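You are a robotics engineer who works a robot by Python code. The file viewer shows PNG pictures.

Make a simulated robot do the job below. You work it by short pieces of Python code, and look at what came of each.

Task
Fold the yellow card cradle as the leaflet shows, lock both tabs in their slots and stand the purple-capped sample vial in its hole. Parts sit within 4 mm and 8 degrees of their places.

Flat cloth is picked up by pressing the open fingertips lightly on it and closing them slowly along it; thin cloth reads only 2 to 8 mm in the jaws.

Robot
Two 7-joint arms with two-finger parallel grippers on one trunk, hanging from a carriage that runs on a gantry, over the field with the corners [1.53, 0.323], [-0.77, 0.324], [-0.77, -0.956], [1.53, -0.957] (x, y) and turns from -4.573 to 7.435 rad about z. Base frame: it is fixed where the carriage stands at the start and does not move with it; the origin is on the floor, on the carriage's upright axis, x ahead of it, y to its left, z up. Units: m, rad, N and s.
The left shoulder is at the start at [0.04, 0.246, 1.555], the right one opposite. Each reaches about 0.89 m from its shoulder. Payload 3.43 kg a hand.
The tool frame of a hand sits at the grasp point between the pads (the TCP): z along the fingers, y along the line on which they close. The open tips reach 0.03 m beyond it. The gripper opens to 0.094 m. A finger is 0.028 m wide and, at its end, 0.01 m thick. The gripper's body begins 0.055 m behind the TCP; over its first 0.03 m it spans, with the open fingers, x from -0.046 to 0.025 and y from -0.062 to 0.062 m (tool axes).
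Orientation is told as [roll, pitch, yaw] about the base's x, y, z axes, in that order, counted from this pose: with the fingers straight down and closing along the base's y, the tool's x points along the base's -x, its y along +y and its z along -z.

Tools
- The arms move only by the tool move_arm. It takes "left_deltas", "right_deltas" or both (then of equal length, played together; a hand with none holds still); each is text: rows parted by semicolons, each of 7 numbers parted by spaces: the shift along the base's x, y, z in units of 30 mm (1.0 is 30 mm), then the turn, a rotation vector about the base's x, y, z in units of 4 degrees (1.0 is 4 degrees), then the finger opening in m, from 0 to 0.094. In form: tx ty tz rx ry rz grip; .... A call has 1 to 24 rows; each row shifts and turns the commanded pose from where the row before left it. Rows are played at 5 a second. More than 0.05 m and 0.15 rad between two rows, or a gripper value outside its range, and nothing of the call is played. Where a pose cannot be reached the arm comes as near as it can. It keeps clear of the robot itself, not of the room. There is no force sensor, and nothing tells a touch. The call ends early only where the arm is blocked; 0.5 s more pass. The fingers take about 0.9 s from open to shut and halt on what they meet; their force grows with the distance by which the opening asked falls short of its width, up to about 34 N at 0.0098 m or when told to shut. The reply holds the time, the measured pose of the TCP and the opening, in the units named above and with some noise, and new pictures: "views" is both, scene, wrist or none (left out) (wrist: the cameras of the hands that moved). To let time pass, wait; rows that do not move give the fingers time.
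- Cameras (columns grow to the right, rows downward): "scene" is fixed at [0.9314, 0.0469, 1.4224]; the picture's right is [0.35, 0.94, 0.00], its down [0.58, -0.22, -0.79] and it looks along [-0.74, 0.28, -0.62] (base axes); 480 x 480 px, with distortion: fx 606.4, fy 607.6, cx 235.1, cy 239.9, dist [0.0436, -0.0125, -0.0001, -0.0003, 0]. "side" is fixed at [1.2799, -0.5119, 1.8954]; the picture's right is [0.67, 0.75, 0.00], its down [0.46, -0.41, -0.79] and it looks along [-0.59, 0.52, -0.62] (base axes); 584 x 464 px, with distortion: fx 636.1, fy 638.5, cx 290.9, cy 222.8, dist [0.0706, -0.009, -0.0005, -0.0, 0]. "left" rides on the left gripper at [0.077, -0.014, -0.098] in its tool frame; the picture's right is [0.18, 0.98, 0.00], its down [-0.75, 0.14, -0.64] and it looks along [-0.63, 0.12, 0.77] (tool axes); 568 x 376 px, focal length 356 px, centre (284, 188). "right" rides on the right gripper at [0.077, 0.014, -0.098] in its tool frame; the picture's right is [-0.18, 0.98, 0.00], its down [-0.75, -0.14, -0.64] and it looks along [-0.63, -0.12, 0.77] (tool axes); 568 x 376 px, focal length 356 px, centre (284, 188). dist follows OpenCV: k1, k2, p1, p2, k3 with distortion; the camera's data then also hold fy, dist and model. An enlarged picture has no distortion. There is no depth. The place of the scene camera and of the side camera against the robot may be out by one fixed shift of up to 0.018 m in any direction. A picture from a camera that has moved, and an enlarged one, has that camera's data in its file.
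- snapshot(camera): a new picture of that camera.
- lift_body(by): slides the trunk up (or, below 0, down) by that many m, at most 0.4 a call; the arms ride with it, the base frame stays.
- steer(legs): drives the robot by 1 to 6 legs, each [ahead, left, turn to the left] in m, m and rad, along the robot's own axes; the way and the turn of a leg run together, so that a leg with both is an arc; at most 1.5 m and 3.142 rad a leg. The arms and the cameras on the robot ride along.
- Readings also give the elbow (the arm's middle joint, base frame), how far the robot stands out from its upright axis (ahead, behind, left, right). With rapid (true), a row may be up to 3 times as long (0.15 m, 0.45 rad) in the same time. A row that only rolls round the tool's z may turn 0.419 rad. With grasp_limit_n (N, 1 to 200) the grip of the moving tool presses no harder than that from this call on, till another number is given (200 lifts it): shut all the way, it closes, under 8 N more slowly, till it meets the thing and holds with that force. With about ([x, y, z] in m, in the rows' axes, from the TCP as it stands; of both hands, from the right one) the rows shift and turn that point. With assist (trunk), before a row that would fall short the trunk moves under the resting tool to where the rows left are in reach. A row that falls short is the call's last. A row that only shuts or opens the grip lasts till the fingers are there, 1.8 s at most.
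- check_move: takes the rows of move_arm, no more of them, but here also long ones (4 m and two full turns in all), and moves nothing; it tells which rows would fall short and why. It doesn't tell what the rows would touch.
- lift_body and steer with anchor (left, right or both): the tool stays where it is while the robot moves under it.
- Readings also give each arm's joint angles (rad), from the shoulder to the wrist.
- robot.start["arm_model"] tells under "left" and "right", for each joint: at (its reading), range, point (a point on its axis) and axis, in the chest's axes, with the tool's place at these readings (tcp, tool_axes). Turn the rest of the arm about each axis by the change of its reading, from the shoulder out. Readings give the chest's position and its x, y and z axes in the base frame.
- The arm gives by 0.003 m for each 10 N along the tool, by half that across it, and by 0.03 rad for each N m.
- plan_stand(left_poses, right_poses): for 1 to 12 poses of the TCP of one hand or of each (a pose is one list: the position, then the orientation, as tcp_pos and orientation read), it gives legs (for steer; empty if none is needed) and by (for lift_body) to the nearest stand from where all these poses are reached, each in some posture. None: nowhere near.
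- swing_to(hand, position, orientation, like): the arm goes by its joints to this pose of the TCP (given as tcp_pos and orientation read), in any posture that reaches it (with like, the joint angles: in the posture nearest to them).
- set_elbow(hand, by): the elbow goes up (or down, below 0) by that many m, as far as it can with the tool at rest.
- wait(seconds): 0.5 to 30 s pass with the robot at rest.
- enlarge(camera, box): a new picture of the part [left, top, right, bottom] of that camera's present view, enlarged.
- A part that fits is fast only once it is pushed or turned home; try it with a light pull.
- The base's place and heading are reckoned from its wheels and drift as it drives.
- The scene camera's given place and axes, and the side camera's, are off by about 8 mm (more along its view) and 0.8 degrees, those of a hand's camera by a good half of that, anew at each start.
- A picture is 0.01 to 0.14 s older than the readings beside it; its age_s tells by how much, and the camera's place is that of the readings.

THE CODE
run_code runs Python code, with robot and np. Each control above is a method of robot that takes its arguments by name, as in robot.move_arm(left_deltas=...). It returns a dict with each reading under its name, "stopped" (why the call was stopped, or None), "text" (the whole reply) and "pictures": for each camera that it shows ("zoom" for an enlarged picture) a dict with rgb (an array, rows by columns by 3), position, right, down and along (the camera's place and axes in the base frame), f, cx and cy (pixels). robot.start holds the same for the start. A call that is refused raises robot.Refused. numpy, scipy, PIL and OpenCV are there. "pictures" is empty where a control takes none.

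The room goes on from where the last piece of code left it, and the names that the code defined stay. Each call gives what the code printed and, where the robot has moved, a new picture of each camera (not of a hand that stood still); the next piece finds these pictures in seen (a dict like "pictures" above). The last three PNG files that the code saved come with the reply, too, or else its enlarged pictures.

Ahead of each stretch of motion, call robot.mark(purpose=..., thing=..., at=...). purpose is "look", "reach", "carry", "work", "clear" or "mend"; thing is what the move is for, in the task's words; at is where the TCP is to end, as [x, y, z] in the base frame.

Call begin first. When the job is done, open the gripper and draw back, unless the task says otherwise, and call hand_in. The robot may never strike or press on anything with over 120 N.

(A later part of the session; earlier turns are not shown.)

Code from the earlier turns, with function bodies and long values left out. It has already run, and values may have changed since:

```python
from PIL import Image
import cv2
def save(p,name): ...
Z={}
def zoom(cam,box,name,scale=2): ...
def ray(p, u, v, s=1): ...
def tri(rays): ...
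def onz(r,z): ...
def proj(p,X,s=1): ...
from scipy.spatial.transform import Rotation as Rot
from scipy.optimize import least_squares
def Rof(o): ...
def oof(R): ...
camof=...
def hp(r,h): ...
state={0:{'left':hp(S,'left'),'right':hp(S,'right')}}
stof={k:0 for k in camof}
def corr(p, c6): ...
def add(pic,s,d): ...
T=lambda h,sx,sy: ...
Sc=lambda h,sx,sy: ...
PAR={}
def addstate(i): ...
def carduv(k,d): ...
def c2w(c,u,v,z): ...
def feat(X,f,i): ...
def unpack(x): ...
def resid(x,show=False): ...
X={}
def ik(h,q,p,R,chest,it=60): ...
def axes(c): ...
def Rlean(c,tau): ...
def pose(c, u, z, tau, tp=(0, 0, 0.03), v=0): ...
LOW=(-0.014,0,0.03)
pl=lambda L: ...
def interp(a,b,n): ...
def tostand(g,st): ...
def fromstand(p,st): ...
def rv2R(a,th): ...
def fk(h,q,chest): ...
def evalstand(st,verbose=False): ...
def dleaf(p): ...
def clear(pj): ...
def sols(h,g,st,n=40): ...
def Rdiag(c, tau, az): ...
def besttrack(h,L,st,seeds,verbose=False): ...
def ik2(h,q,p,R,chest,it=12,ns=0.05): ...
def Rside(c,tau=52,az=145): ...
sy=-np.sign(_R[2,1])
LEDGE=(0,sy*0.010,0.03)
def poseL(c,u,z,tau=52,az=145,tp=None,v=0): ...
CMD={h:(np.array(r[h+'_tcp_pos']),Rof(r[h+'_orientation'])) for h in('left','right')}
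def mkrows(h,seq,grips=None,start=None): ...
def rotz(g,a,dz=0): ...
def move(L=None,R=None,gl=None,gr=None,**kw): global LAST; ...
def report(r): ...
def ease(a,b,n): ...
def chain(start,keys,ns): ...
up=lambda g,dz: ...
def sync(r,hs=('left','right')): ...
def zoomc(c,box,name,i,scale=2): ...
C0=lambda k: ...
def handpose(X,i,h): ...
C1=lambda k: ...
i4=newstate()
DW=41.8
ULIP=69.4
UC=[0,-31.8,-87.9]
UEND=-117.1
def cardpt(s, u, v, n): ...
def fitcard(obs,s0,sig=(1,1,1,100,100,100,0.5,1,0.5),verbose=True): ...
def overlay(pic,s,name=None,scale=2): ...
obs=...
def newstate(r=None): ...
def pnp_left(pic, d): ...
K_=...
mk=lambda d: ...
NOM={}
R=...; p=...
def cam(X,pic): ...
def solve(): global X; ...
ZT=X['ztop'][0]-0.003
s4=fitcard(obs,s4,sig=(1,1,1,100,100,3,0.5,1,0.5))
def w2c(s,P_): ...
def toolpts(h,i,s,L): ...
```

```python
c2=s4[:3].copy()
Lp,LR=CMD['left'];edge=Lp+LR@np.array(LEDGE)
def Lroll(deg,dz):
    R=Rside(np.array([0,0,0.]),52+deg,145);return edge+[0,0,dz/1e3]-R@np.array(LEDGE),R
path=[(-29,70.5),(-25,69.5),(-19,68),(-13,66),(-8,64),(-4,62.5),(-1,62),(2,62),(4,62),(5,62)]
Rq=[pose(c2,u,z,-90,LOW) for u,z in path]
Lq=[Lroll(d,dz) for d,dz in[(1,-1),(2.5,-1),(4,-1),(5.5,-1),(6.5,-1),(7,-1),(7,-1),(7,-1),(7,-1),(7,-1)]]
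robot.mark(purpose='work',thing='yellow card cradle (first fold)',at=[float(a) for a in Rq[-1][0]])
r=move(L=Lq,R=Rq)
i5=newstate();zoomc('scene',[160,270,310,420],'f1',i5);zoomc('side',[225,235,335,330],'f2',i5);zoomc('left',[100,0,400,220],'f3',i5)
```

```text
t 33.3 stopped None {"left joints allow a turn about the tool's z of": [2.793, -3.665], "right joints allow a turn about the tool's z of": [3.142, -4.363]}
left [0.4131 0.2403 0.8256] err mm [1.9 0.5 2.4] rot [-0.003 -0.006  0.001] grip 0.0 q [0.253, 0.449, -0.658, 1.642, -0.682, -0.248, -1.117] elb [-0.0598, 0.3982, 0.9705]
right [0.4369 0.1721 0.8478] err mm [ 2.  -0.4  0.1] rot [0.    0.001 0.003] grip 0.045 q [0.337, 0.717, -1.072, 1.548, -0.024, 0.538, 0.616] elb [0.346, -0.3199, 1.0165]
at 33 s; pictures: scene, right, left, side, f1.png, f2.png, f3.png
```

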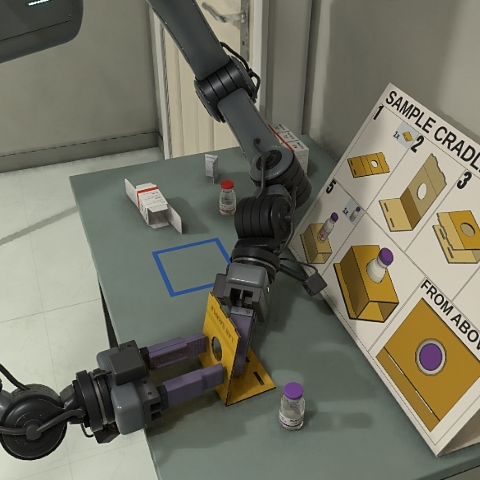

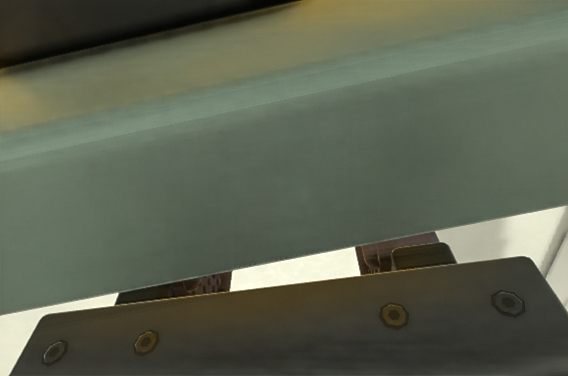

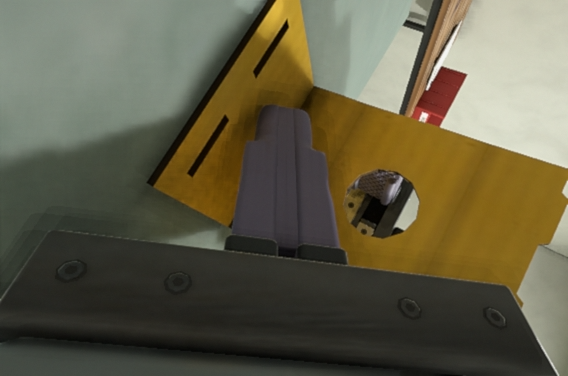

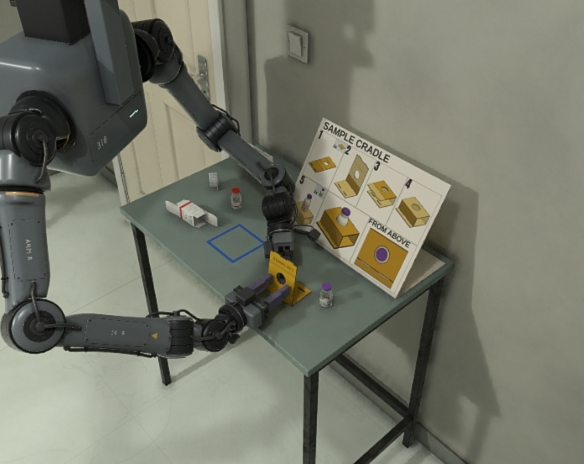

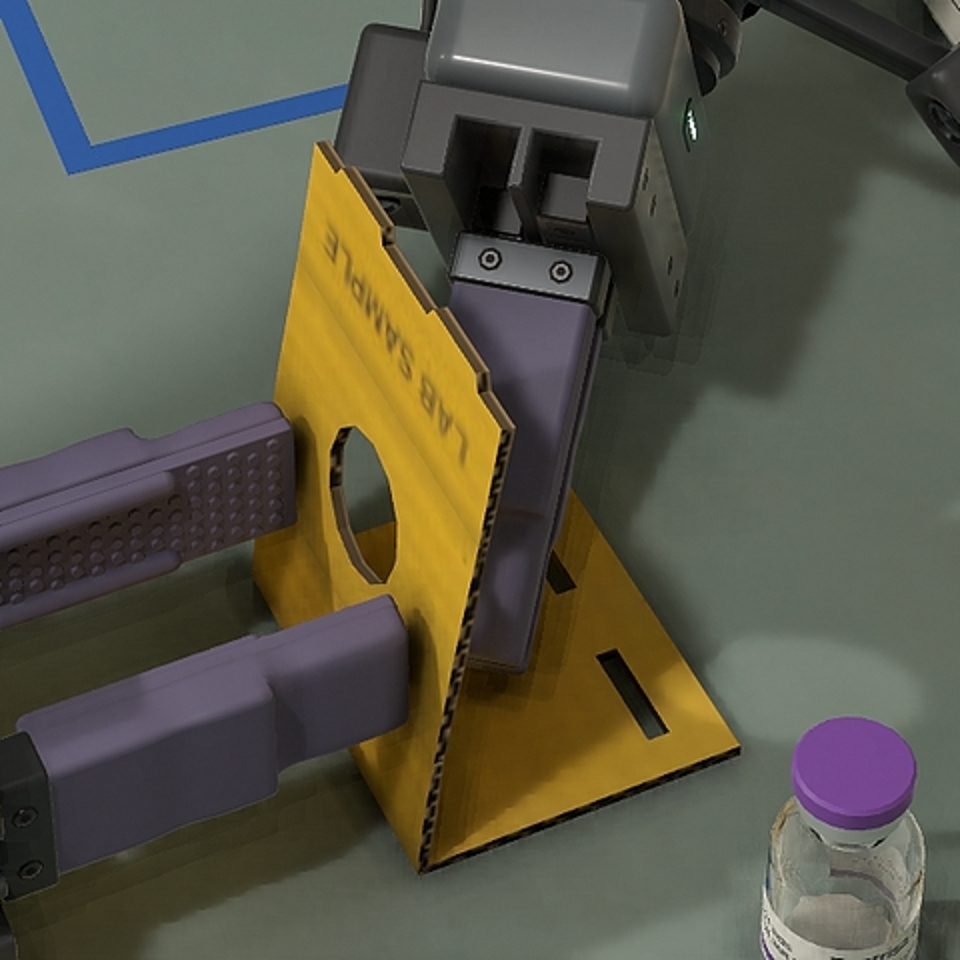

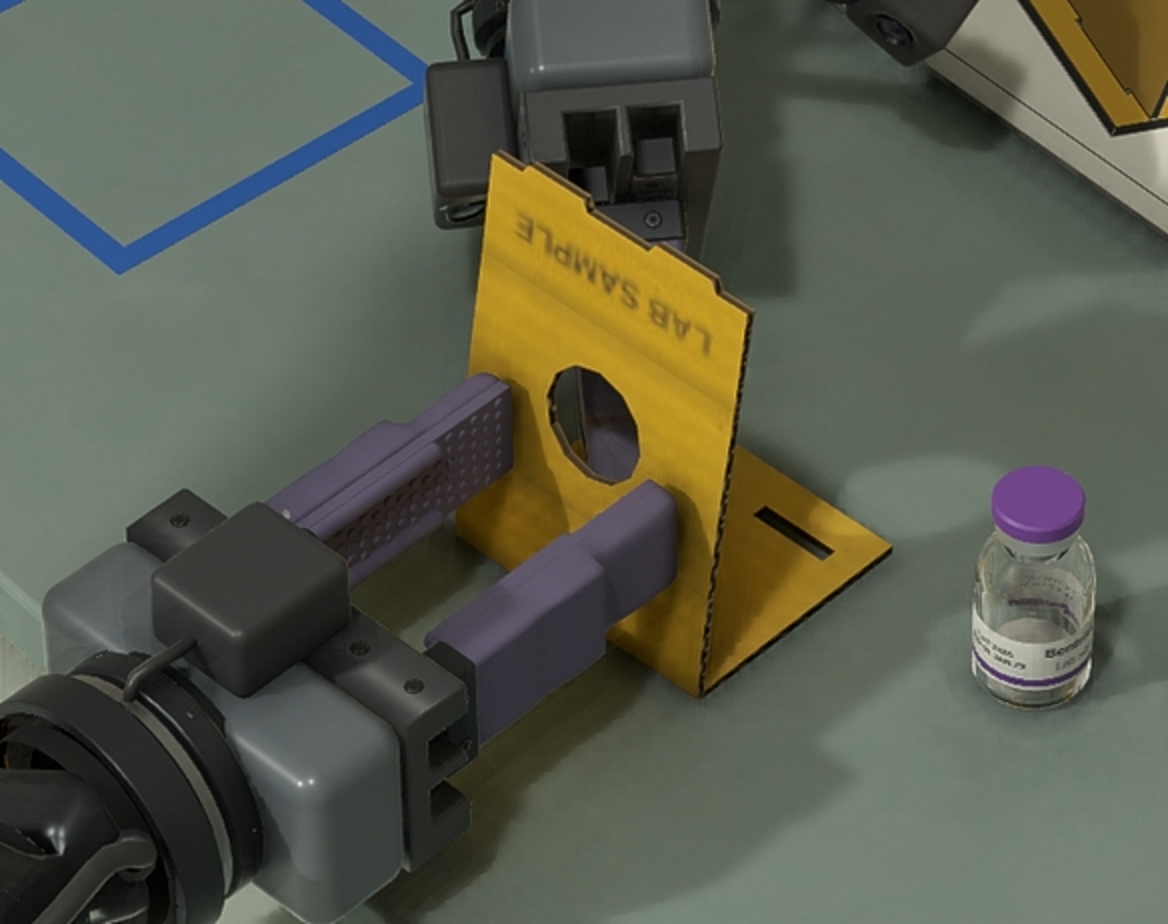

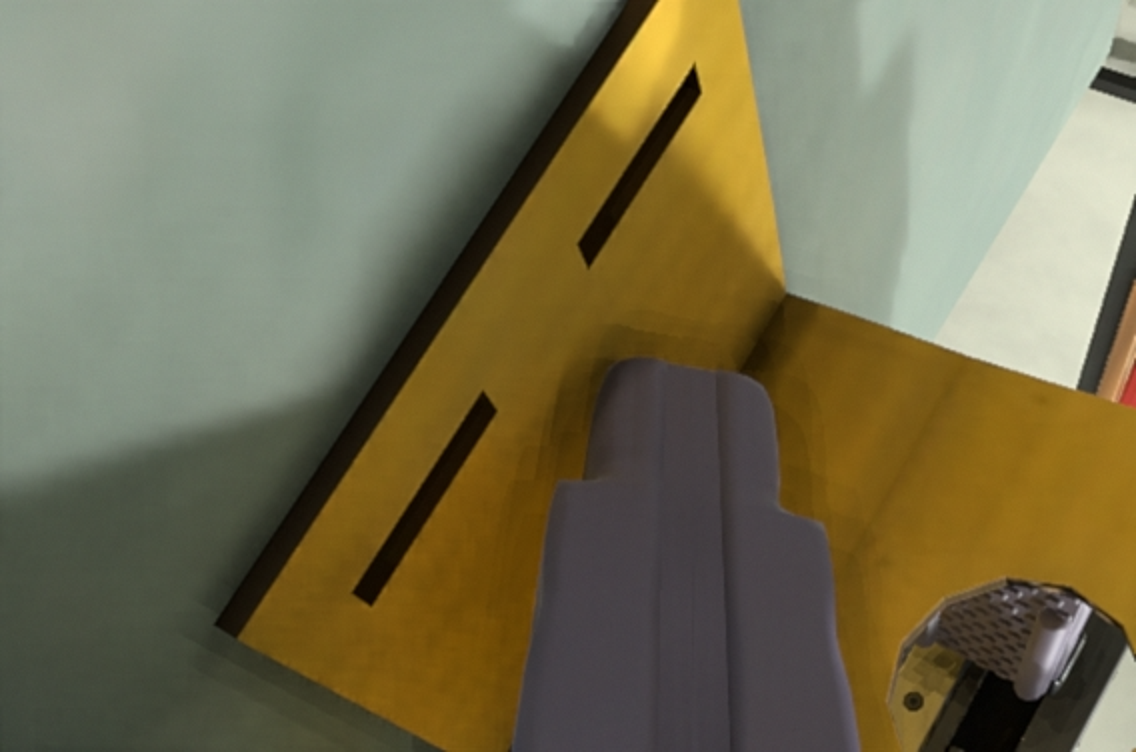

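```python
obs=[('f1',(ULIP,DW,1),(741,746)),('f1',(57.9,9.1,1),(615,649)),('f1',(53.5,32.9,1),(650,740)),('f1',(57.9,32.9,1),(669,733)),('f1',(0,DW,0),(424,869)),('f1',(UEND,DW,0),(510,431)),('f1',(UEND,-DW,0),(322,142)),('f1',(-1,-DW,-1),(252,577)),('f1',(-60,0,-1),(364,504)),
('f2',(ULIP,DW,1),(893,547)),('f2',(57.9,9.1,1),(764,506)),('f2',(53.5,32.9,1),(824,560)),('f2',(0,DW,0),(703,693)),('f2',(UEND,DW,0),(752,314)),('f2',(UEND,-DW,0),(497,152)),('f2',(-60,0,-1),(593,425)),
('f3',K_['b-'],(238,638)),('f3',K_['1a'],(352,594)),('f3',K_['1d'],(497,411)),('f3',K_['2a'],(577,245)),('f3',K_['2c'],(695,63)),('f3',(UC[1],DW,1),(968,355))]
s5=fitcard(obs,np.r_[s4[:3],100,3,0,0,0,0],sig=(1,1,1,100,100,3,0.5,1,0.5));overlay('f1',s5)
pnp_left('f3',mk({'b-':(238,638),'1a':(352,594),'1b':(371,606),'1c':(483,391),'1d':(497,411),'2a':(577,245),'2b':(589,268),'2c':(695,63),'2d':(702,92)}))
print('right tips\n',toolpts('right',i5,s5,[(-.014,.027,.03),(.014,.027,.03),(.014,-.027,.03)]))
print(w2c(s5,cardpt(s5,-33,0,-1)))
```

```text
card [ 0.4337  0.2003  0.0822 95.959   3.2072  0.2223 -0.3009 -0.1559 -0.1906] 
  +- [0.0003 0.0003 0.0051 1.8459 3.0932 2.8015 0.2844 0.4664 0.2714]
  res [[0, 0], [1, 1], [0, 1], [1, 0], [3, 3], [-1, -2], [0, 0], [2, -3], [0, 1], [0, -1], [2, 1], [0, 1], [0, 4], [0, -2], [0, 0], [1, 0], [4, 0], [2, -1], [0, 3], [-1, 4], [-3, 7], [-1, 3]]
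f3 [ 0.4336  0.2018  0.0848  0.3997 -0.1178 -0.0389] rms 0.5 gap mm [np.float64(-1.29), np.float64(-1.29)]
right tips
 [[  1.7243 -25.978   62.1443]
 [  1.7354 -25.9973  34.1443]
 [  1.5188  28.0022  34.107 ]]
[ 1.9179  0.1143 34.0672]
at 33 s; pictures: f1o.png
```

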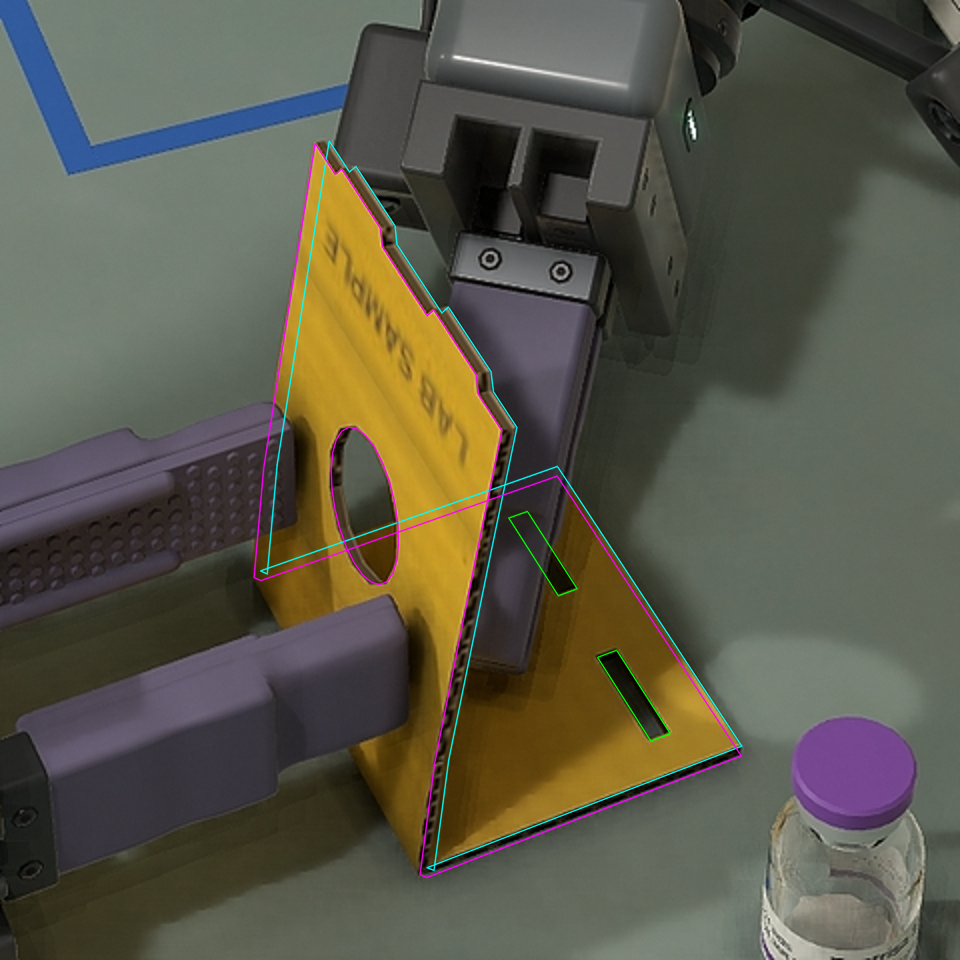

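```python
def handshift(h,i,L):
    def f(d): return np.concatenate([proj(cam(X,pic),feat(X,ft,i)+d,2)-uv for pic,ft,uv in L])
    s=least_squares(f,np.zeros(3),x_scale=1e-3);print('seen minus read, mm',s.x*1e3,'rms',np.sqrt(np.mean(s.fun**2)));return s.x
handshift('right',i5,[('f1',T('right',-1,-1),(389,595)),('f1',T('right',1,1),(297,523)),('f2',T('right',1,1),(513,466)),('f2',T('right',-1,-1),(652,479)),('f2',Sc('right',-1,2),(179,520)),('f2',Sc('right',-1,-1),(360,648)),('f2',Sc('right',-1,-2),(413,686))])
c3=s5[:3].copy()
seq=[pose(c3,u,z,t,v=-0.7) for u,z,t in[(0.5,48.5,-90),(-1.5,50,-91),(-3,53,-93),(-3,56,-95),(-2.5,59,-97),(-1.5,61,-98.5),(-1,62,-99),(-1,62,-99)]]
robot.mark(purpose='reach',thing='yellow card cradle (edges of the hole panel)',at=[float(a) for a in seq[-1][0]])
r=move(R=seq,gr=0.094)
i6=newstate();zoomc('scene',[150,270,300,420],'h1',i6);zoomc('side',[225,235,335,330],'h2',i6)
```

```text
seen minus read, mm [-0.9574 -0.2232 -0.0394] rms 1.009814194978624
t 35.0 stopped None {"right joints allow a turn about the tool's z of": [3.316, -4.363]}
left [0.4132 0.2405 0.8256] err mm [2.  0.7 2.4] rot [-0.003 -0.006  0.001] grip 0.0 q [0.253, 0.449, -0.658, 1.642, -0.682, -0.25, -1.115] elb [-0.0598, 0.3982, 0.9705]
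right [0.4361 0.1699 0.8571] err mm [0.6 0.2 0.1] rot [-0.004  0.001  0.002] grip 0.0942 q [0.3, 0.672, -1.037, 1.478, 0.03, 0.709, 0.616] elb [0.3314, -0.3129, 1.0025]
at 35 s; pictures: scene, right, side, h1.png, h2.png
```

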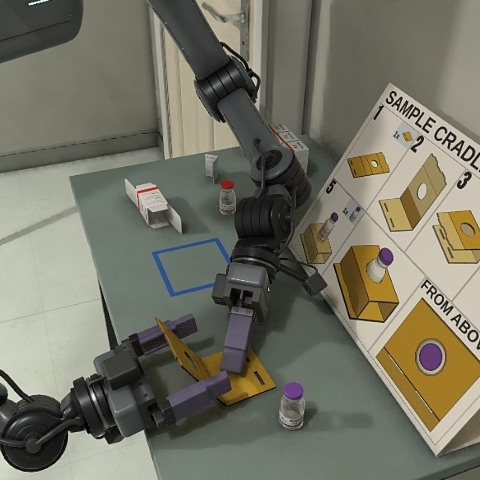

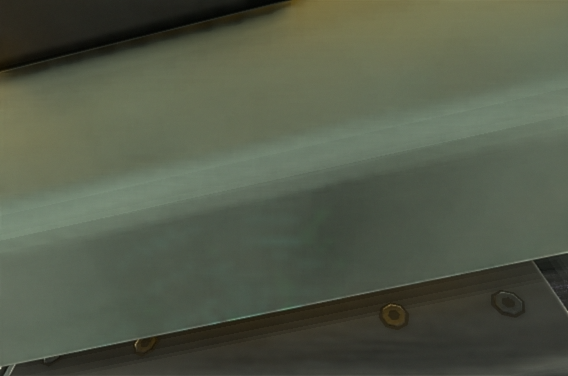

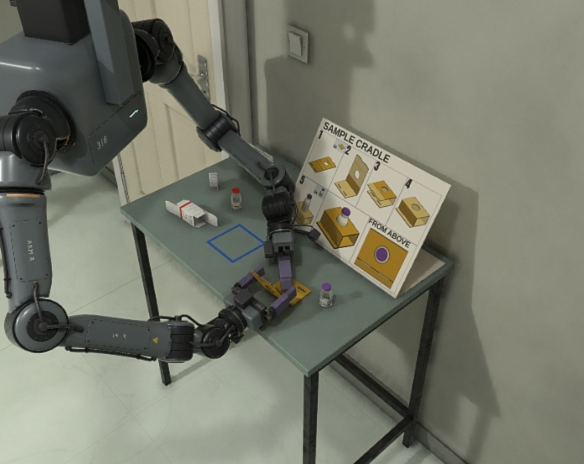

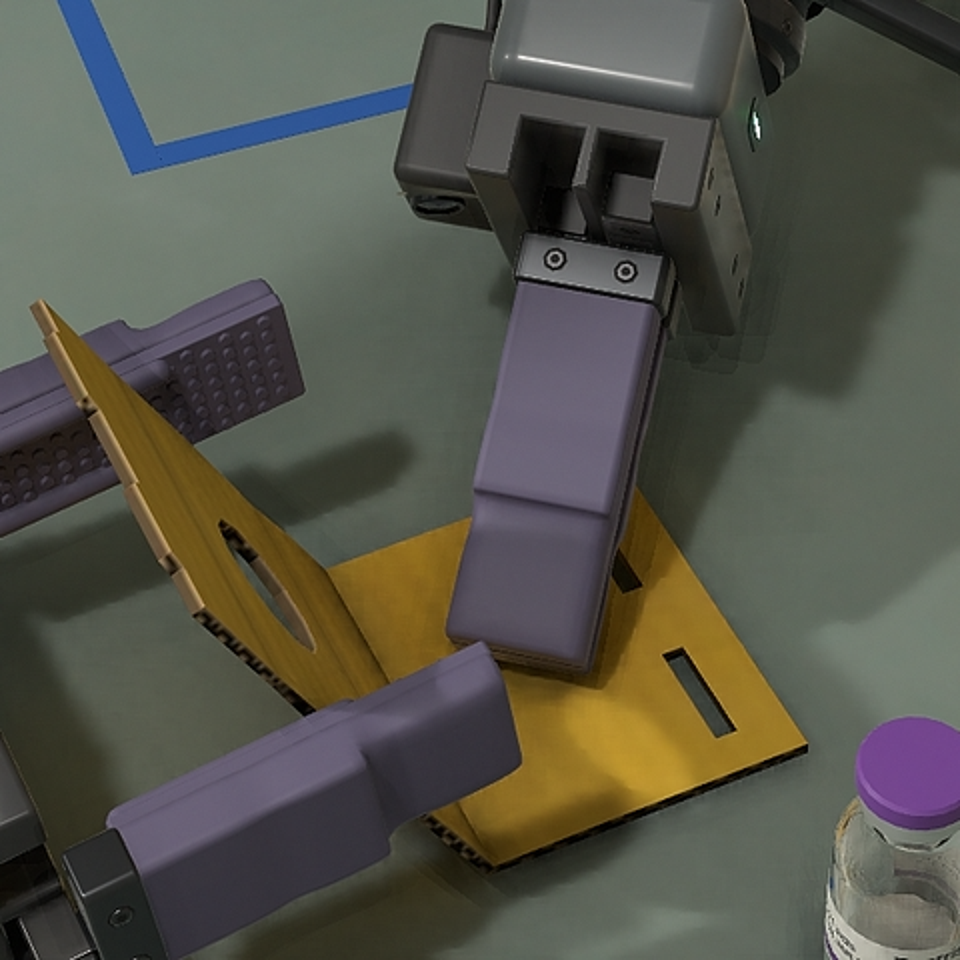

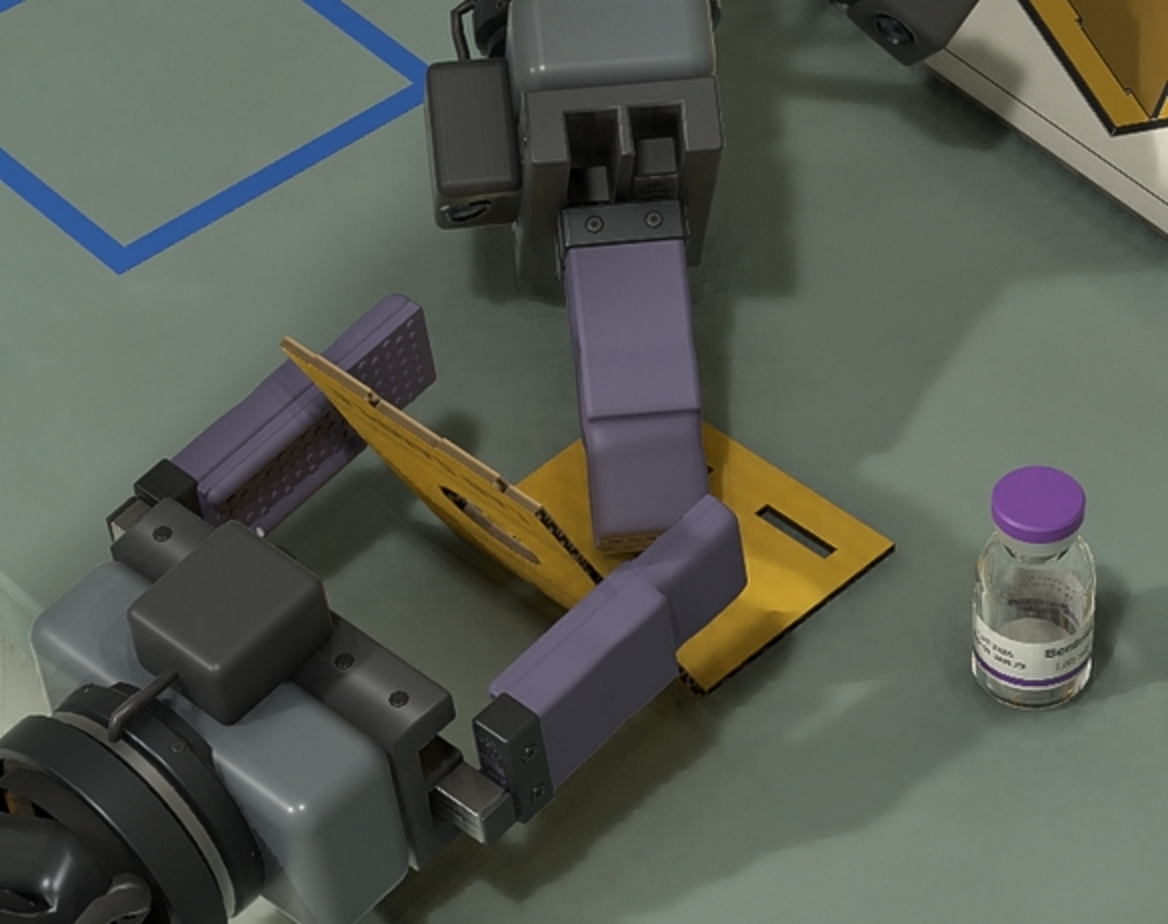

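```python
obs=[('h1',(ULIP,DW,1),(808,743)),('h1',(57.9,9.1,1),(681,647)),('h1',(53.5,32.9,1),(717,738)),('h1',(0,DW,0),(492,868)),('h1',(UEND,DW,0),(199,613)),('h1',(UEND,-DW,0),(37,302)),('h1',(0,-DW,1),(328,569)),('h1',(-60,0,1),(268,586)),
('h2',(ULIP,DW,1),(896,544)),('h2',(57.9,9.1,1),(767,505)),('h2',(53.5,32.9,1),(827,558)),('h2',(0,DW,0),(705,691)),('h2',(UEND,DW,0),(540,511)),('h2',(UEND,-DW,0),(283,341)),('h2',(-60,0,-1),(489,525))]
s6=fitcard(obs,np.r_[s5[:3],58,3,0,0,0,0],sig=(1,1,1,100,100,3,0.5,1,0.5));overlay('h1',s6)
```

```text
card [ 0.4337  0.201   0.0859 58.5602  3.6906 -0.2203 -0.0257  0.0615 -0.3387] 
  +- [0.0005 0.0004 0.0049 2.1597 3.5098 3.0016 0.4533 0.5677 0.2692]
  res [[1, 0], [2, 0], [1, 0], [3, 2], [-1, -1], [-1, 1], [-2, -1], [-1, -1], [-2, -1], [0, -1], [-2, 1], [1, 3], [-1, -1], [1, -1], [1, 1]]
at 35 s; pictures: h1o.png
```

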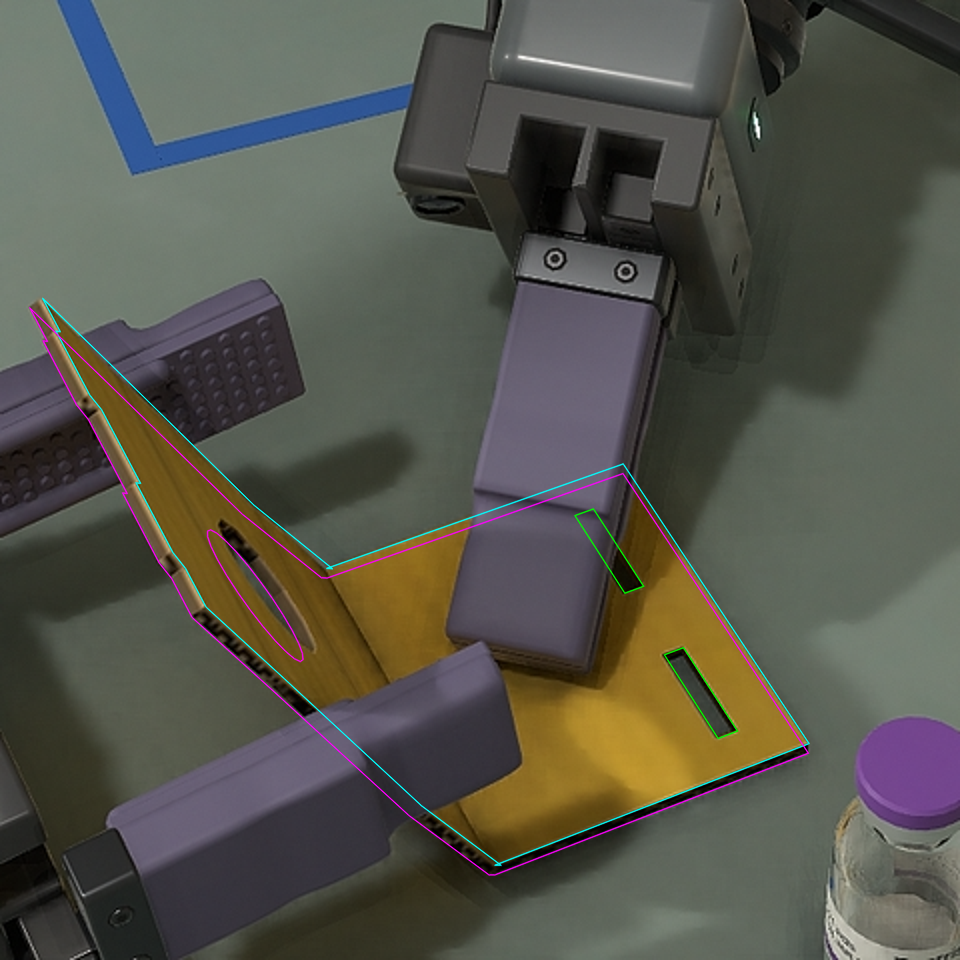

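```python
d=handshift('right',i6,[('h1',T('right',-1,-1),(484,641)),('h1',T('right',1,1),(305,393)),('h2',T('right',1,1),(438,377)),('h2',T('right',-1,-1),(709,493)),('h2',Sc('right',-1,2),(161,534)),('h2',Sc('right',-1,-1),(343,661)),('h2',Sc('right',-1,-2),(398,699))])
off=state[i6]['right'][0]+d-CMD['right'][0];print('actual minus commanded',off*1e3)
c3=s6[:3].copy();c3[2]=0.084
mid=w2c(s6,cardpt(s6,-60,0,0));print(mid)
tip=(mid[0]+10*np.cos(np.radians(15)),mid[2]+10*np.sin(np.radians(15)))
g=pose(c3,tip[0],tip[1],-105);g=(g[0]-off*[1,1,0],g[1])
robot.mark(purpose='reach',thing='yellow card cradle (edges of the hole panel)',at=[float(a) for a in g[0]])
seq=ease(CMD['right'],g,4)
r=move(R=seq+[g],gr=[0.094]*4+[0.0],grasp_limit_n=22)
i7=newstate();zoomc('scene',[130,270,290,430],'j1',i7);zoomc('side',[215,245,325,340],'j2',i7)
```

```text
seen minus read, mm [-0.4944 -0.4639  0.3454] rms 0.8791228274501715
actual minus commanded [ 0.107  -0.2883  0.4522]
[-29.6594   0.3174  53.668 ]
t 37.1 stopped None {"right joints allow a turn about the tool's z of": [3.316, -4.363]}
left [0.4131 0.2405 0.8256] err mm [1.9 0.7 2.4] rot [-0.001 -0.01  -0.003] grip 0.0 q [0.253, 0.449, -0.658, 1.642, -0.684, -0.248, -1.115] elb [-0.0598, 0.3982, 0.9705]
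right [0.4387 0.1528 0.8474] err mm [ 1.   0.3 -0.8] rot [-0.006 -0.003  0.001] grip 0.0827 q [0.26, 0.634, -1.007, 1.382, 0.075, 0.878, 0.613] elb [0.3228, -0.3067, 0.994]
at 37 s; pictures: scene, right, side, j1.png, j2.png
```

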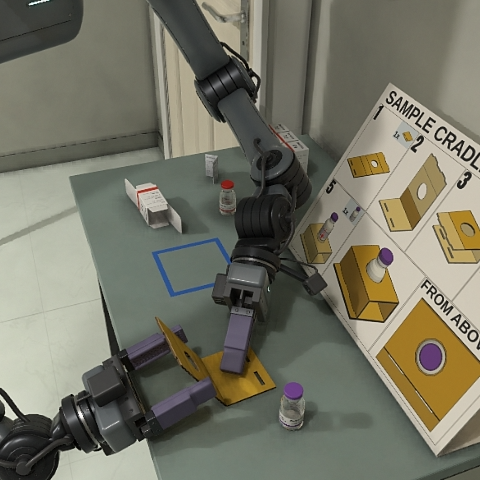

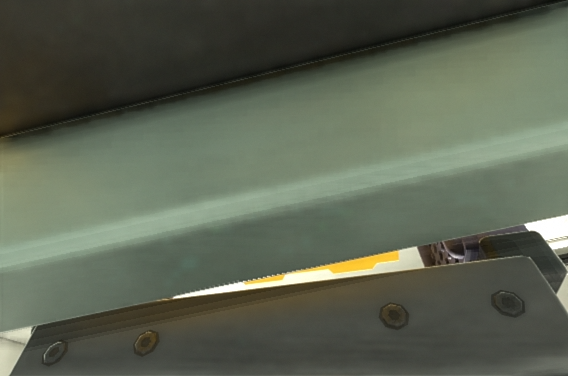

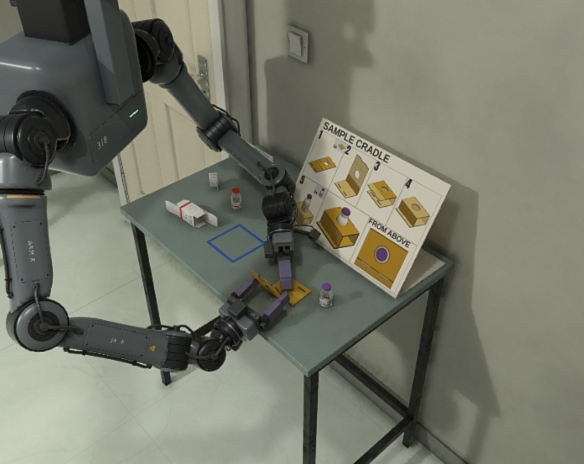

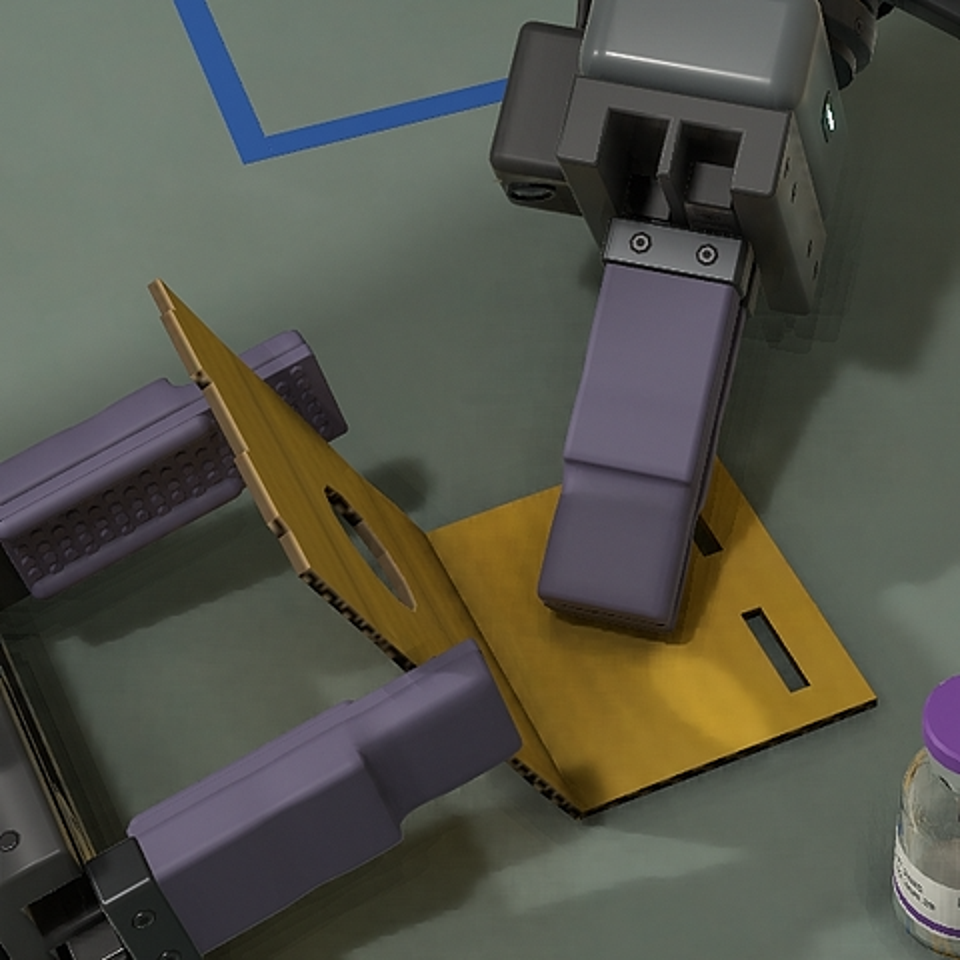

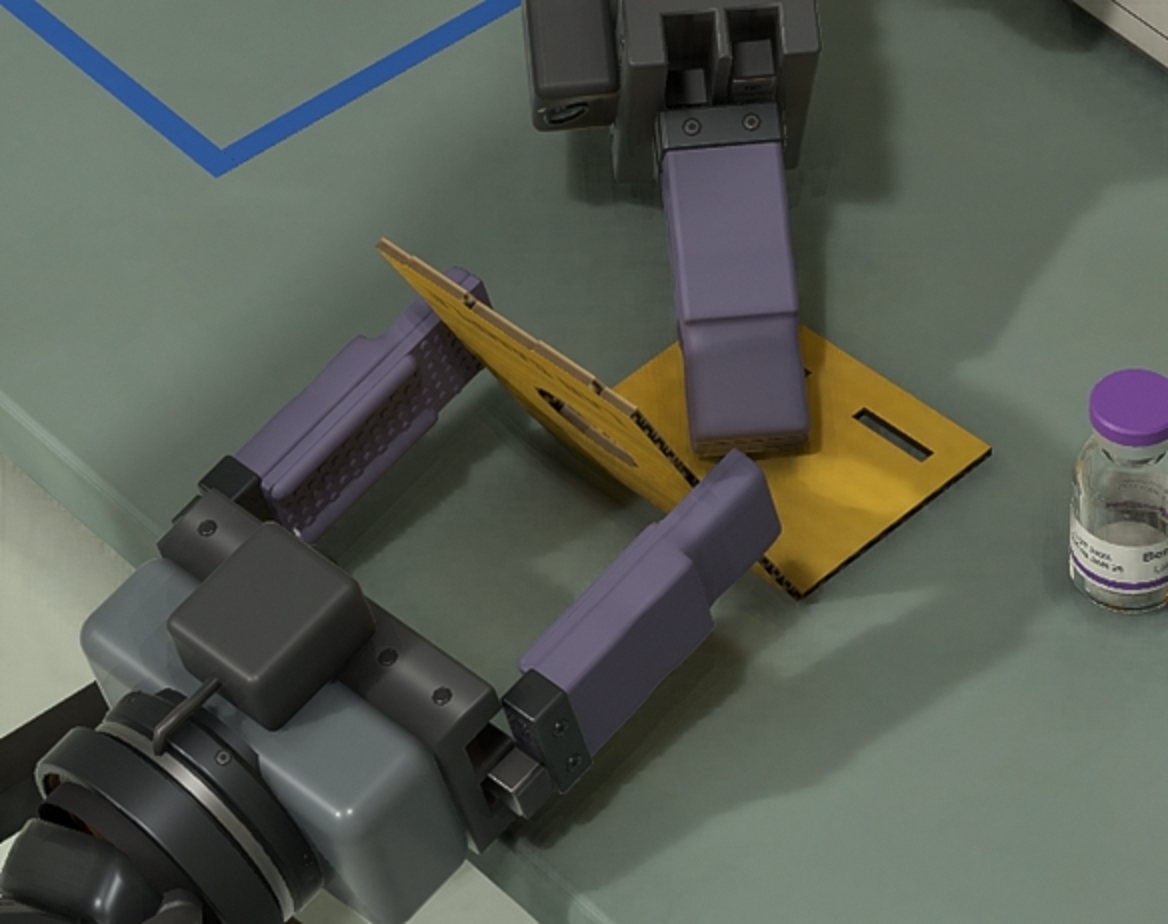

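```python
obs=[('j1',(ULIP,DW,1),(877,699)),('j1',(57.9,9.1,1),(759,607)),('j1',(53.5,32.9,1),(792,693)),('j1',(0,DW,0),(580,815)),('j1',(UEND,DW,0),(305,574)),('j1',(UEND,-DW,0),(154,283)),('j1',(0,-DW,1),(426,534)),('j1',(-60,0,1),(371,549)),
('j2',(ULIP,DW,1),(992,449)),('j2',(57.9,9.1,1),(863,408)),('j2',(53.5,32.9,1),(922,461)),('j2',(0,DW,0),(801,596)),('j2',(UEND,DW,0),(635,414)),('j2',(UEND,-DW,0),(379,242)),('j2',(-60,0,-1),(586,428))]
s7=fitcard(obs,s6,sig=(1,1,1,100,100,2,0.5,1,0.5));s7[5:]=0
def topframe(s):
    o=cardpt(s,-60,0,0);a=cardpt(s,-70,0,0)-o;b=cardpt(s,-60,10,0)-o;a/=np.linalg.norm(a);b/=np.linalg.norm(b)
    return o,np.array([b,a,np.cross(b,a)]).T
def setgrasp(s):
    global HG
    o,Q=topframe(s);HG=(Q.T@(CMD['right'][0]-o),Q.T@CMD['right'][1])
def Rhand(s):
    o,Q=topframe(s);return o+Q@HG[0],Q@HG[1]
def sset(s,**k):
    s=np.array(s,float)
    for a,b in k.items(): s[{'x':0,'y':1,'yaw':2,'t1':3,'t2':4,'t3':5,'dz':6,'pitch':7,'roll':8}[a]]=b
    return s
setgrasp(s7)
def Rpush(c,tau=55,az=145,extra=3):
    v,u,z=axes(c);zt=Rdiag(c,tau,az)[:,2];xt=u-(u@zt)*zt;xt/=np.linalg.norm(xt)
    R=np.array([xt,np.cross(zt,xt),zt]).T
    Qs=[R@Rot.from_euler('z',e,degrees=True).as_matrix() for e in(extra,-extra)]
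    return min(Qs,key=lambda Q:(Q@[0,sy,0])@u)
AC=np.array([-.014,sy*.010,.03])
def poseP(c,u,z,v=-3,**k):
    R=Rpush(c,**k);return c2w(c,u/1e3,v/1e3,ZT+z/1e3)-R@AC,R
n=19;w=np.minimum(np.minimum(np.arange(n)+1,n-np.arange(n)),3).astype(float);ts=np.cumsum(w)/w.sum()
Rq=[Rhand(sset(s7,t1=s7[3]+(90-s7[3])*(1-(1-t)**1.5),t2=(s7[3]+s7[4])+(176-s7[3]-s7[4])*t-(s7[3]+(90-s7[3])*(1-(1-t)**1.5)))) for t in ts]
Lw=poseP(c3,82,52,-66)
L0=CMD['left']
Lq=[L0,L0]+chain(L0,[(L0[0]+[0,0.001,0.008],L0[1]),Lw],[1,6]);Lq+= [Lw]*(n-len(Lq))
print(robot.check_move(left_deltas=mkrows('left',Lq),right_deltas=mkrows('right',Rq))['text'])
HPTS=[(a,b*.01,.03) for a in(-.014,.014) for b in(-1,1)]+[(a,b*.05,-.055) for a in(-.025,.025) for b in(-1,1)]+[(-.046,b*.017,-.055) for b in(-1,1)]+[(.077,-.014,-.098),(.1,-.014,-.1),(0,0,-.19)]
for nm,g in(('wait',Lw),('end',poseP(c3,57.5,11))):
    print(nm,np.round([w2c(s7,g[0]+g[1]@np.array(a)) for a in HPTS]).tolist())
print('right end',np.round([w2c(s7,Rq[-1][0]+Rq[-1][1]@np.array(a)) for a in HPTS]).tolist())
for k in(2,3,4,5,6,7,8): print(k,round(62+114*ts[k]),np.round([w2c(s7,Lq[k][0]+Lq[k][1]@np.array(HPTS[j])) for j in(0,1,4,5)]).tolist())
```

```text
card [ 0.4335  0.2007  0.0825 59.1079  3.1468 -0.2887 -0.1173 -0.0002 -0.4139] 
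  +- [0.0005 0.0004 0.0047 1.9189 2.7859 1.9991 0.461  0.5644 0.262 ]
  res [[0, -1], [0, 1], [0, 0], [2, 1], [-1, -1], [-1, 0], [-1, -2], [-1, -1], [-1, -2], [1, 0], [0, 2], [0, 2], [0, -1], [2, 0], [1, 0]]
every row is in reach
wait [[82.0, -66.0, 52.0], [83.0, -53.0, 67.0], [107.0, -57.0, 42.0], [108.0, -44.0, 57.0], [110.0, -153.0, 75.0], [115.0, -86.0, 149.0], [154.0, -137.0, 58.0], [159.0, -70.0, 132.0], [93.0, -138.0, 107.0], [95.0, -115.0, 132.0], [222.0, -125.0, 91.0], [243.0, -119.0, 84.0], [198.0, -202.0, 181.0]]
end [[58.0, -3.0, 11.0], [59.0, 11.0, 26.0], [82.0, 6.0, 1.0], [83.0, 20.0, 16.0], [86.0, -90.0, 34.0], [91.0, -23.0, 108.0], [130.0, -74.0, 17.0], [135.0, -7.0, 91.0], [69.0, -75.0, 66.0], [71.0, -52.0, 91.0], [198.0, -62.0, 50.0], [219.0, -56.0, 43.0], [174.0, -139.0, 140.0]]
right end [[40.0, 10.0, 23.0], [40.0, -10.0, 23.0], [13.0, 10.0, 27.0], [13.0, -10.0, 27.0], [64.0, 50.0, 105.0], [64.0, -50.0, 105.0], [15.0, 50.0, 113.0], [15.0, -50.0, 113.0], [85.0, 17.0, 102.0], [85.0, -17.0, 102.0], [-30.0, 14.0, 163.0], [-53.0, 14.0, 169.0], [60.0, 1.0, 243.0]]
2 75 [[18.0, -12.0, 8.0], [11.0, -4.0, 25.0], [69.0, -91.0, 17.0], [36.0, -51.0, 103.0]]
3 82 [[28.0, -21.0, 15.0], [23.0, -12.0, 32.0], [76.0, -102.0, 26.0], [49.0, -57.0, 111.0]]
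4 89 [[39.0, -30.0, 22.0], [35.0, -20.0, 39.0], [83.0, -113.0, 35.0], [62.0, -63.0, 119.0]]
5 96 [[50.0, -39.0, 30.0], [47.0, -28.0, 46.0], [89.0, -124.0, 45.0], [75.0, -69.0, 127.0]]
6 102 [[60.0, -48.0, 37.0], [59.0, -36.0, 53.0], [96.0, -134.0, 55.0], [88.0, -75.0, 135.0]]
7 109 [[71.0, -57.0, 45.0], [71.0, -44.0, 60.0], [103.0, -144.0, 65.0], [101.0, -80.0, 142.0]]
8 116 [[82.0, -66.0, 52.0], [83.0, -53.0, 67.0], [110.0, -153.0, 75.0], [115.0, -86.0, 149.0]]
at 37 s; pictures: scene, side
```

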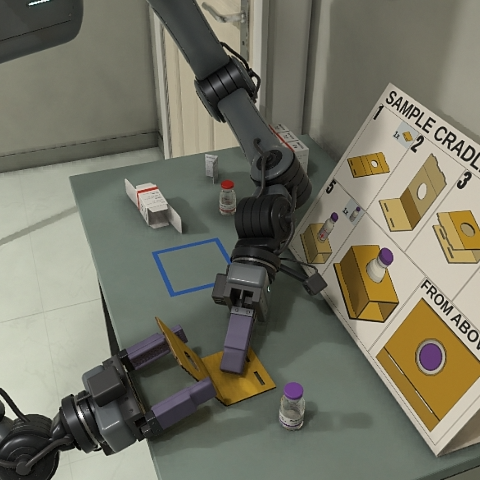

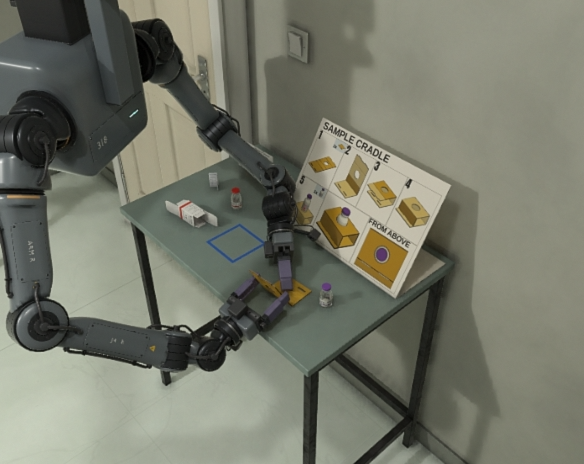

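```python
zoomc('scene',[270,240,350,320],'k1',i7);zoomc('side',[280,200,360,264],'k2',i7)
p,R,_=handpose(X,i7,'left');n_=corr(NOM['left'],X['left'])
CUBE=[n_['position']+a*n_['right']+b*n_['down']+c*n_['along'] for a in(-.013,.013) for b in(-.013,.013) for c in(-.002,-.028)]
for pic in('k1','k2'):
    im=np.array(Image.open(pic+'.png'));C=cam(X,pic)
    for q in CUBE: cv2.circle(im,tuple(np.round(proj(C,p+R@q,2)).astype(int).tolist()),4,(255,0,0),-1)
    Image.fromarray(im).save(pic+'.png')
print(np.round(CUBE,3))
```

```text
[[ 0.088 -0.028 -0.095]
 [ 0.105 -0.031 -0.115]
 [ 0.069 -0.024 -0.112]
 [ 0.085 -0.027 -0.132]
 [ 0.093 -0.002 -0.095]
 [ 0.11  -0.006 -0.115]
 [ 0.074  0.001 -0.112]
 [ 0.09  -0.002 -0.132]]
at 37 s; pictures: k1.png, k2.png
```

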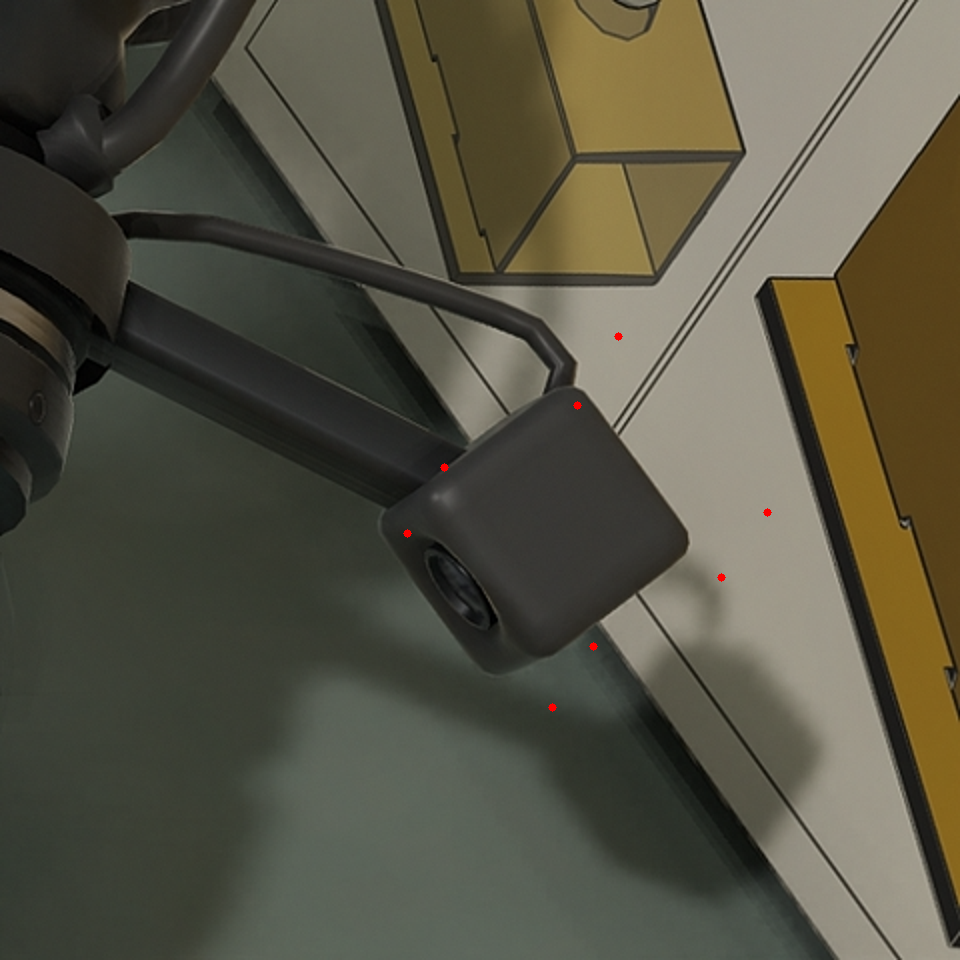

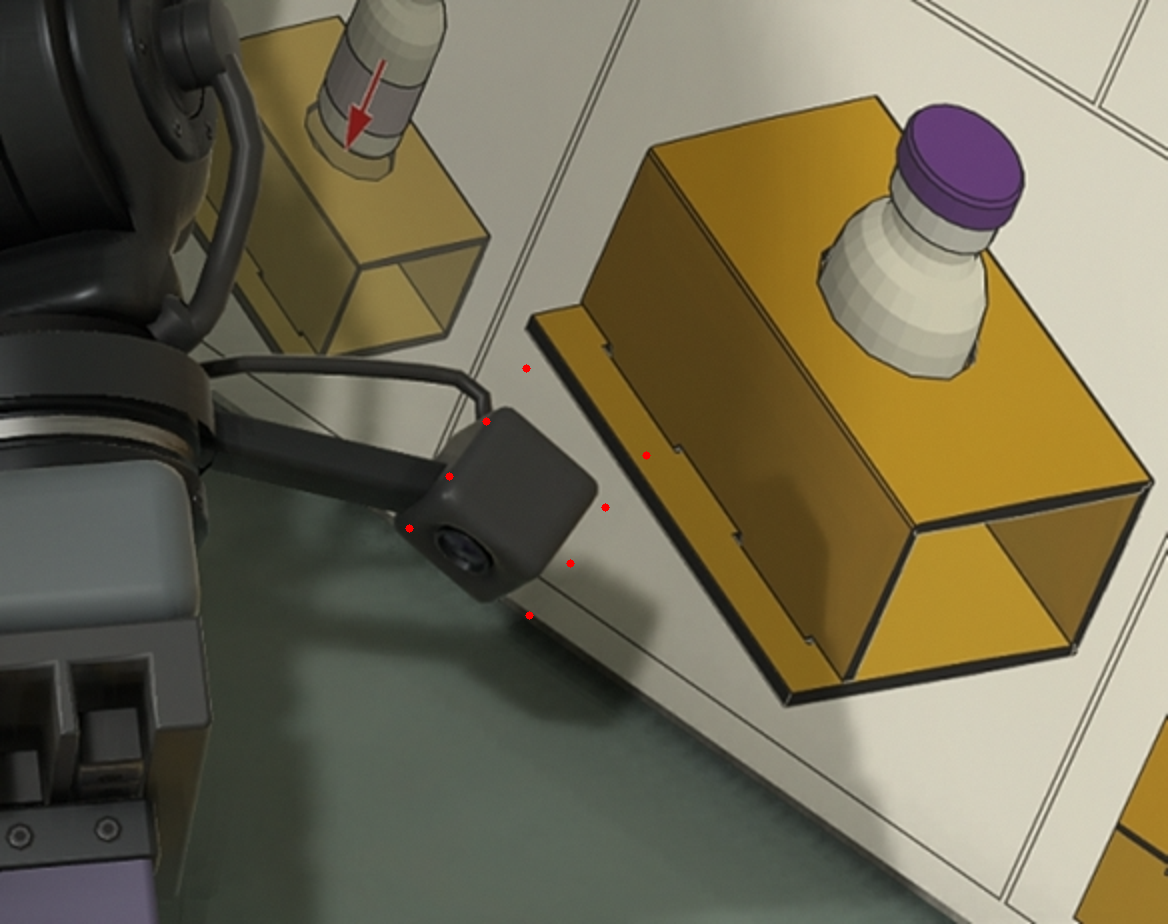

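```python
SH=0.022;vv,uu,_=axes(s7);c4=np.r_[s7[:2]-SH*uu[:2],s7[2]]
def leafclear(g):
    nrm=np.array([0,-(1.064-0.805),0.558-0.404]);nrm/=np.linalg.norm(nrm)
    return round(1e3*min((g[0]+g[1]@q-np.array([0,0.404,0.805]))@nrm for q in CUBE),1),round(1e3*min((g[0]+g[1]@q)[2]-ZT for q in CUBE))
def poseP(c,u,z,v=-3,**k):
    R=Rpush(c,**{'az':149,**k});return c2w(c,u/1e3,v/1e3,ZT+z/1e3)-R@AC,R
Lw=poseP(c4,82,54,-72)
print([leafclear(g) for g in(Lw,poseP(c4,79,38),poseP(c4,75,24),poseP(c4,67,14),poseP(c4,57.5,11))])
g=poseP(c4,57.5,11);print(np.round([w2c(c4,g[0]+g[1]@np.array(a)) for a in HPTS]).tolist())
Rq=[]
for t in ts:
    t1=s7[3]+(90-s7[3])*(1-(1-t)**1.5);tt=(s7[3]+s7[4])+(176-s7[3]-s7[4])*t
    f=np.clip((t-0.08)/0.72,0,1);f=f*f*(3-2*f)
    Rq.append(Rhand(sset(s7,t1=t1,t2=tt-t1,x=s7[0]-SH*f*uu[0],y=s7[1]-SH*f*uu[1],dz=1.0*np.sin(np.pi*t)**0.5 if t<1 else 0)))
Lq=[L0]+chain(L0,[(L0[0]+[0,0.001,0.009],L0[1]),Lw],[1,6]);Lq+=[Lw]*(n-len(Lq))
ck=robot.check_move(left_deltas=mkrows('left',Lq),right_deltas=mkrows('right',Rq))['text'];print(ck)
if ck.startswith('every') and min(leafclear(g)[0] for g in Lq)>8:
    robot.mark(purpose='work',thing='yellow card cradle (second fold)',at=[float(a) for a in Rq[-1][0]])
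    r=move(L=Lq,R=Rq)
    i8=newstate();zoomc('scene',[170,290,310,430],'m1',i8);zoomc('side',[230,245,330,330],'m2',i8);zoomc('left',[200,0,500,220],'m3',i8)
```

```text
[(np.float64(31.1), 81), (np.float64(20.6), 65), (np.float64(16.9), 51), (np.float64(18.6), 41), (np.float64(25.2), 38)]
[[58.0, -3.0, 11.0], [58.0, 10.0, 26.0], [83.0, 5.0, 2.0], [84.0, 18.0, 18.0], [82.0, -92.0, 33.0], [86.0, -27.0, 109.0], [127.0, -77.0, 17.0], [132.0, -12.0, 93.0], [64.0, -77.0, 64.0], [66.0, -55.0, 90.0], [194.0, -69.0, 53.0], [215.0, -63.0, 48.0], [163.0, -147.0, 140.0]]
every row is in reach
t 41.5 stopped None {"left joints allow a turn about the tool's z of": [2.618, -3.84], "right joints allow a turn about the tool's z of": [1.396, -5.061]}
left [0.3475 0.2795 0.874 ] err mm [ 3.3  0.  -0.2] rot [-0.002 -0.008 -0.003] grip 0.0 q [0.051, 0.586, -0.456, 1.988, -0.74, -0.438, -0.553] elb [-0.1336, 0.409, 0.9864]
right [0.4331 0.211  0.8549] err mm [0.1 1.3 0.4] rot [0.004 0.006 0.002] grip 0.0826 q [1.367, 0.058, -1.761, 1.196, -1.459, -0.11, 1.587] elb [0.439, -0.0204, 1.1939]
at 42 s; pictures: scene, right, left, side, m1.png, m2.png, m3.png
```

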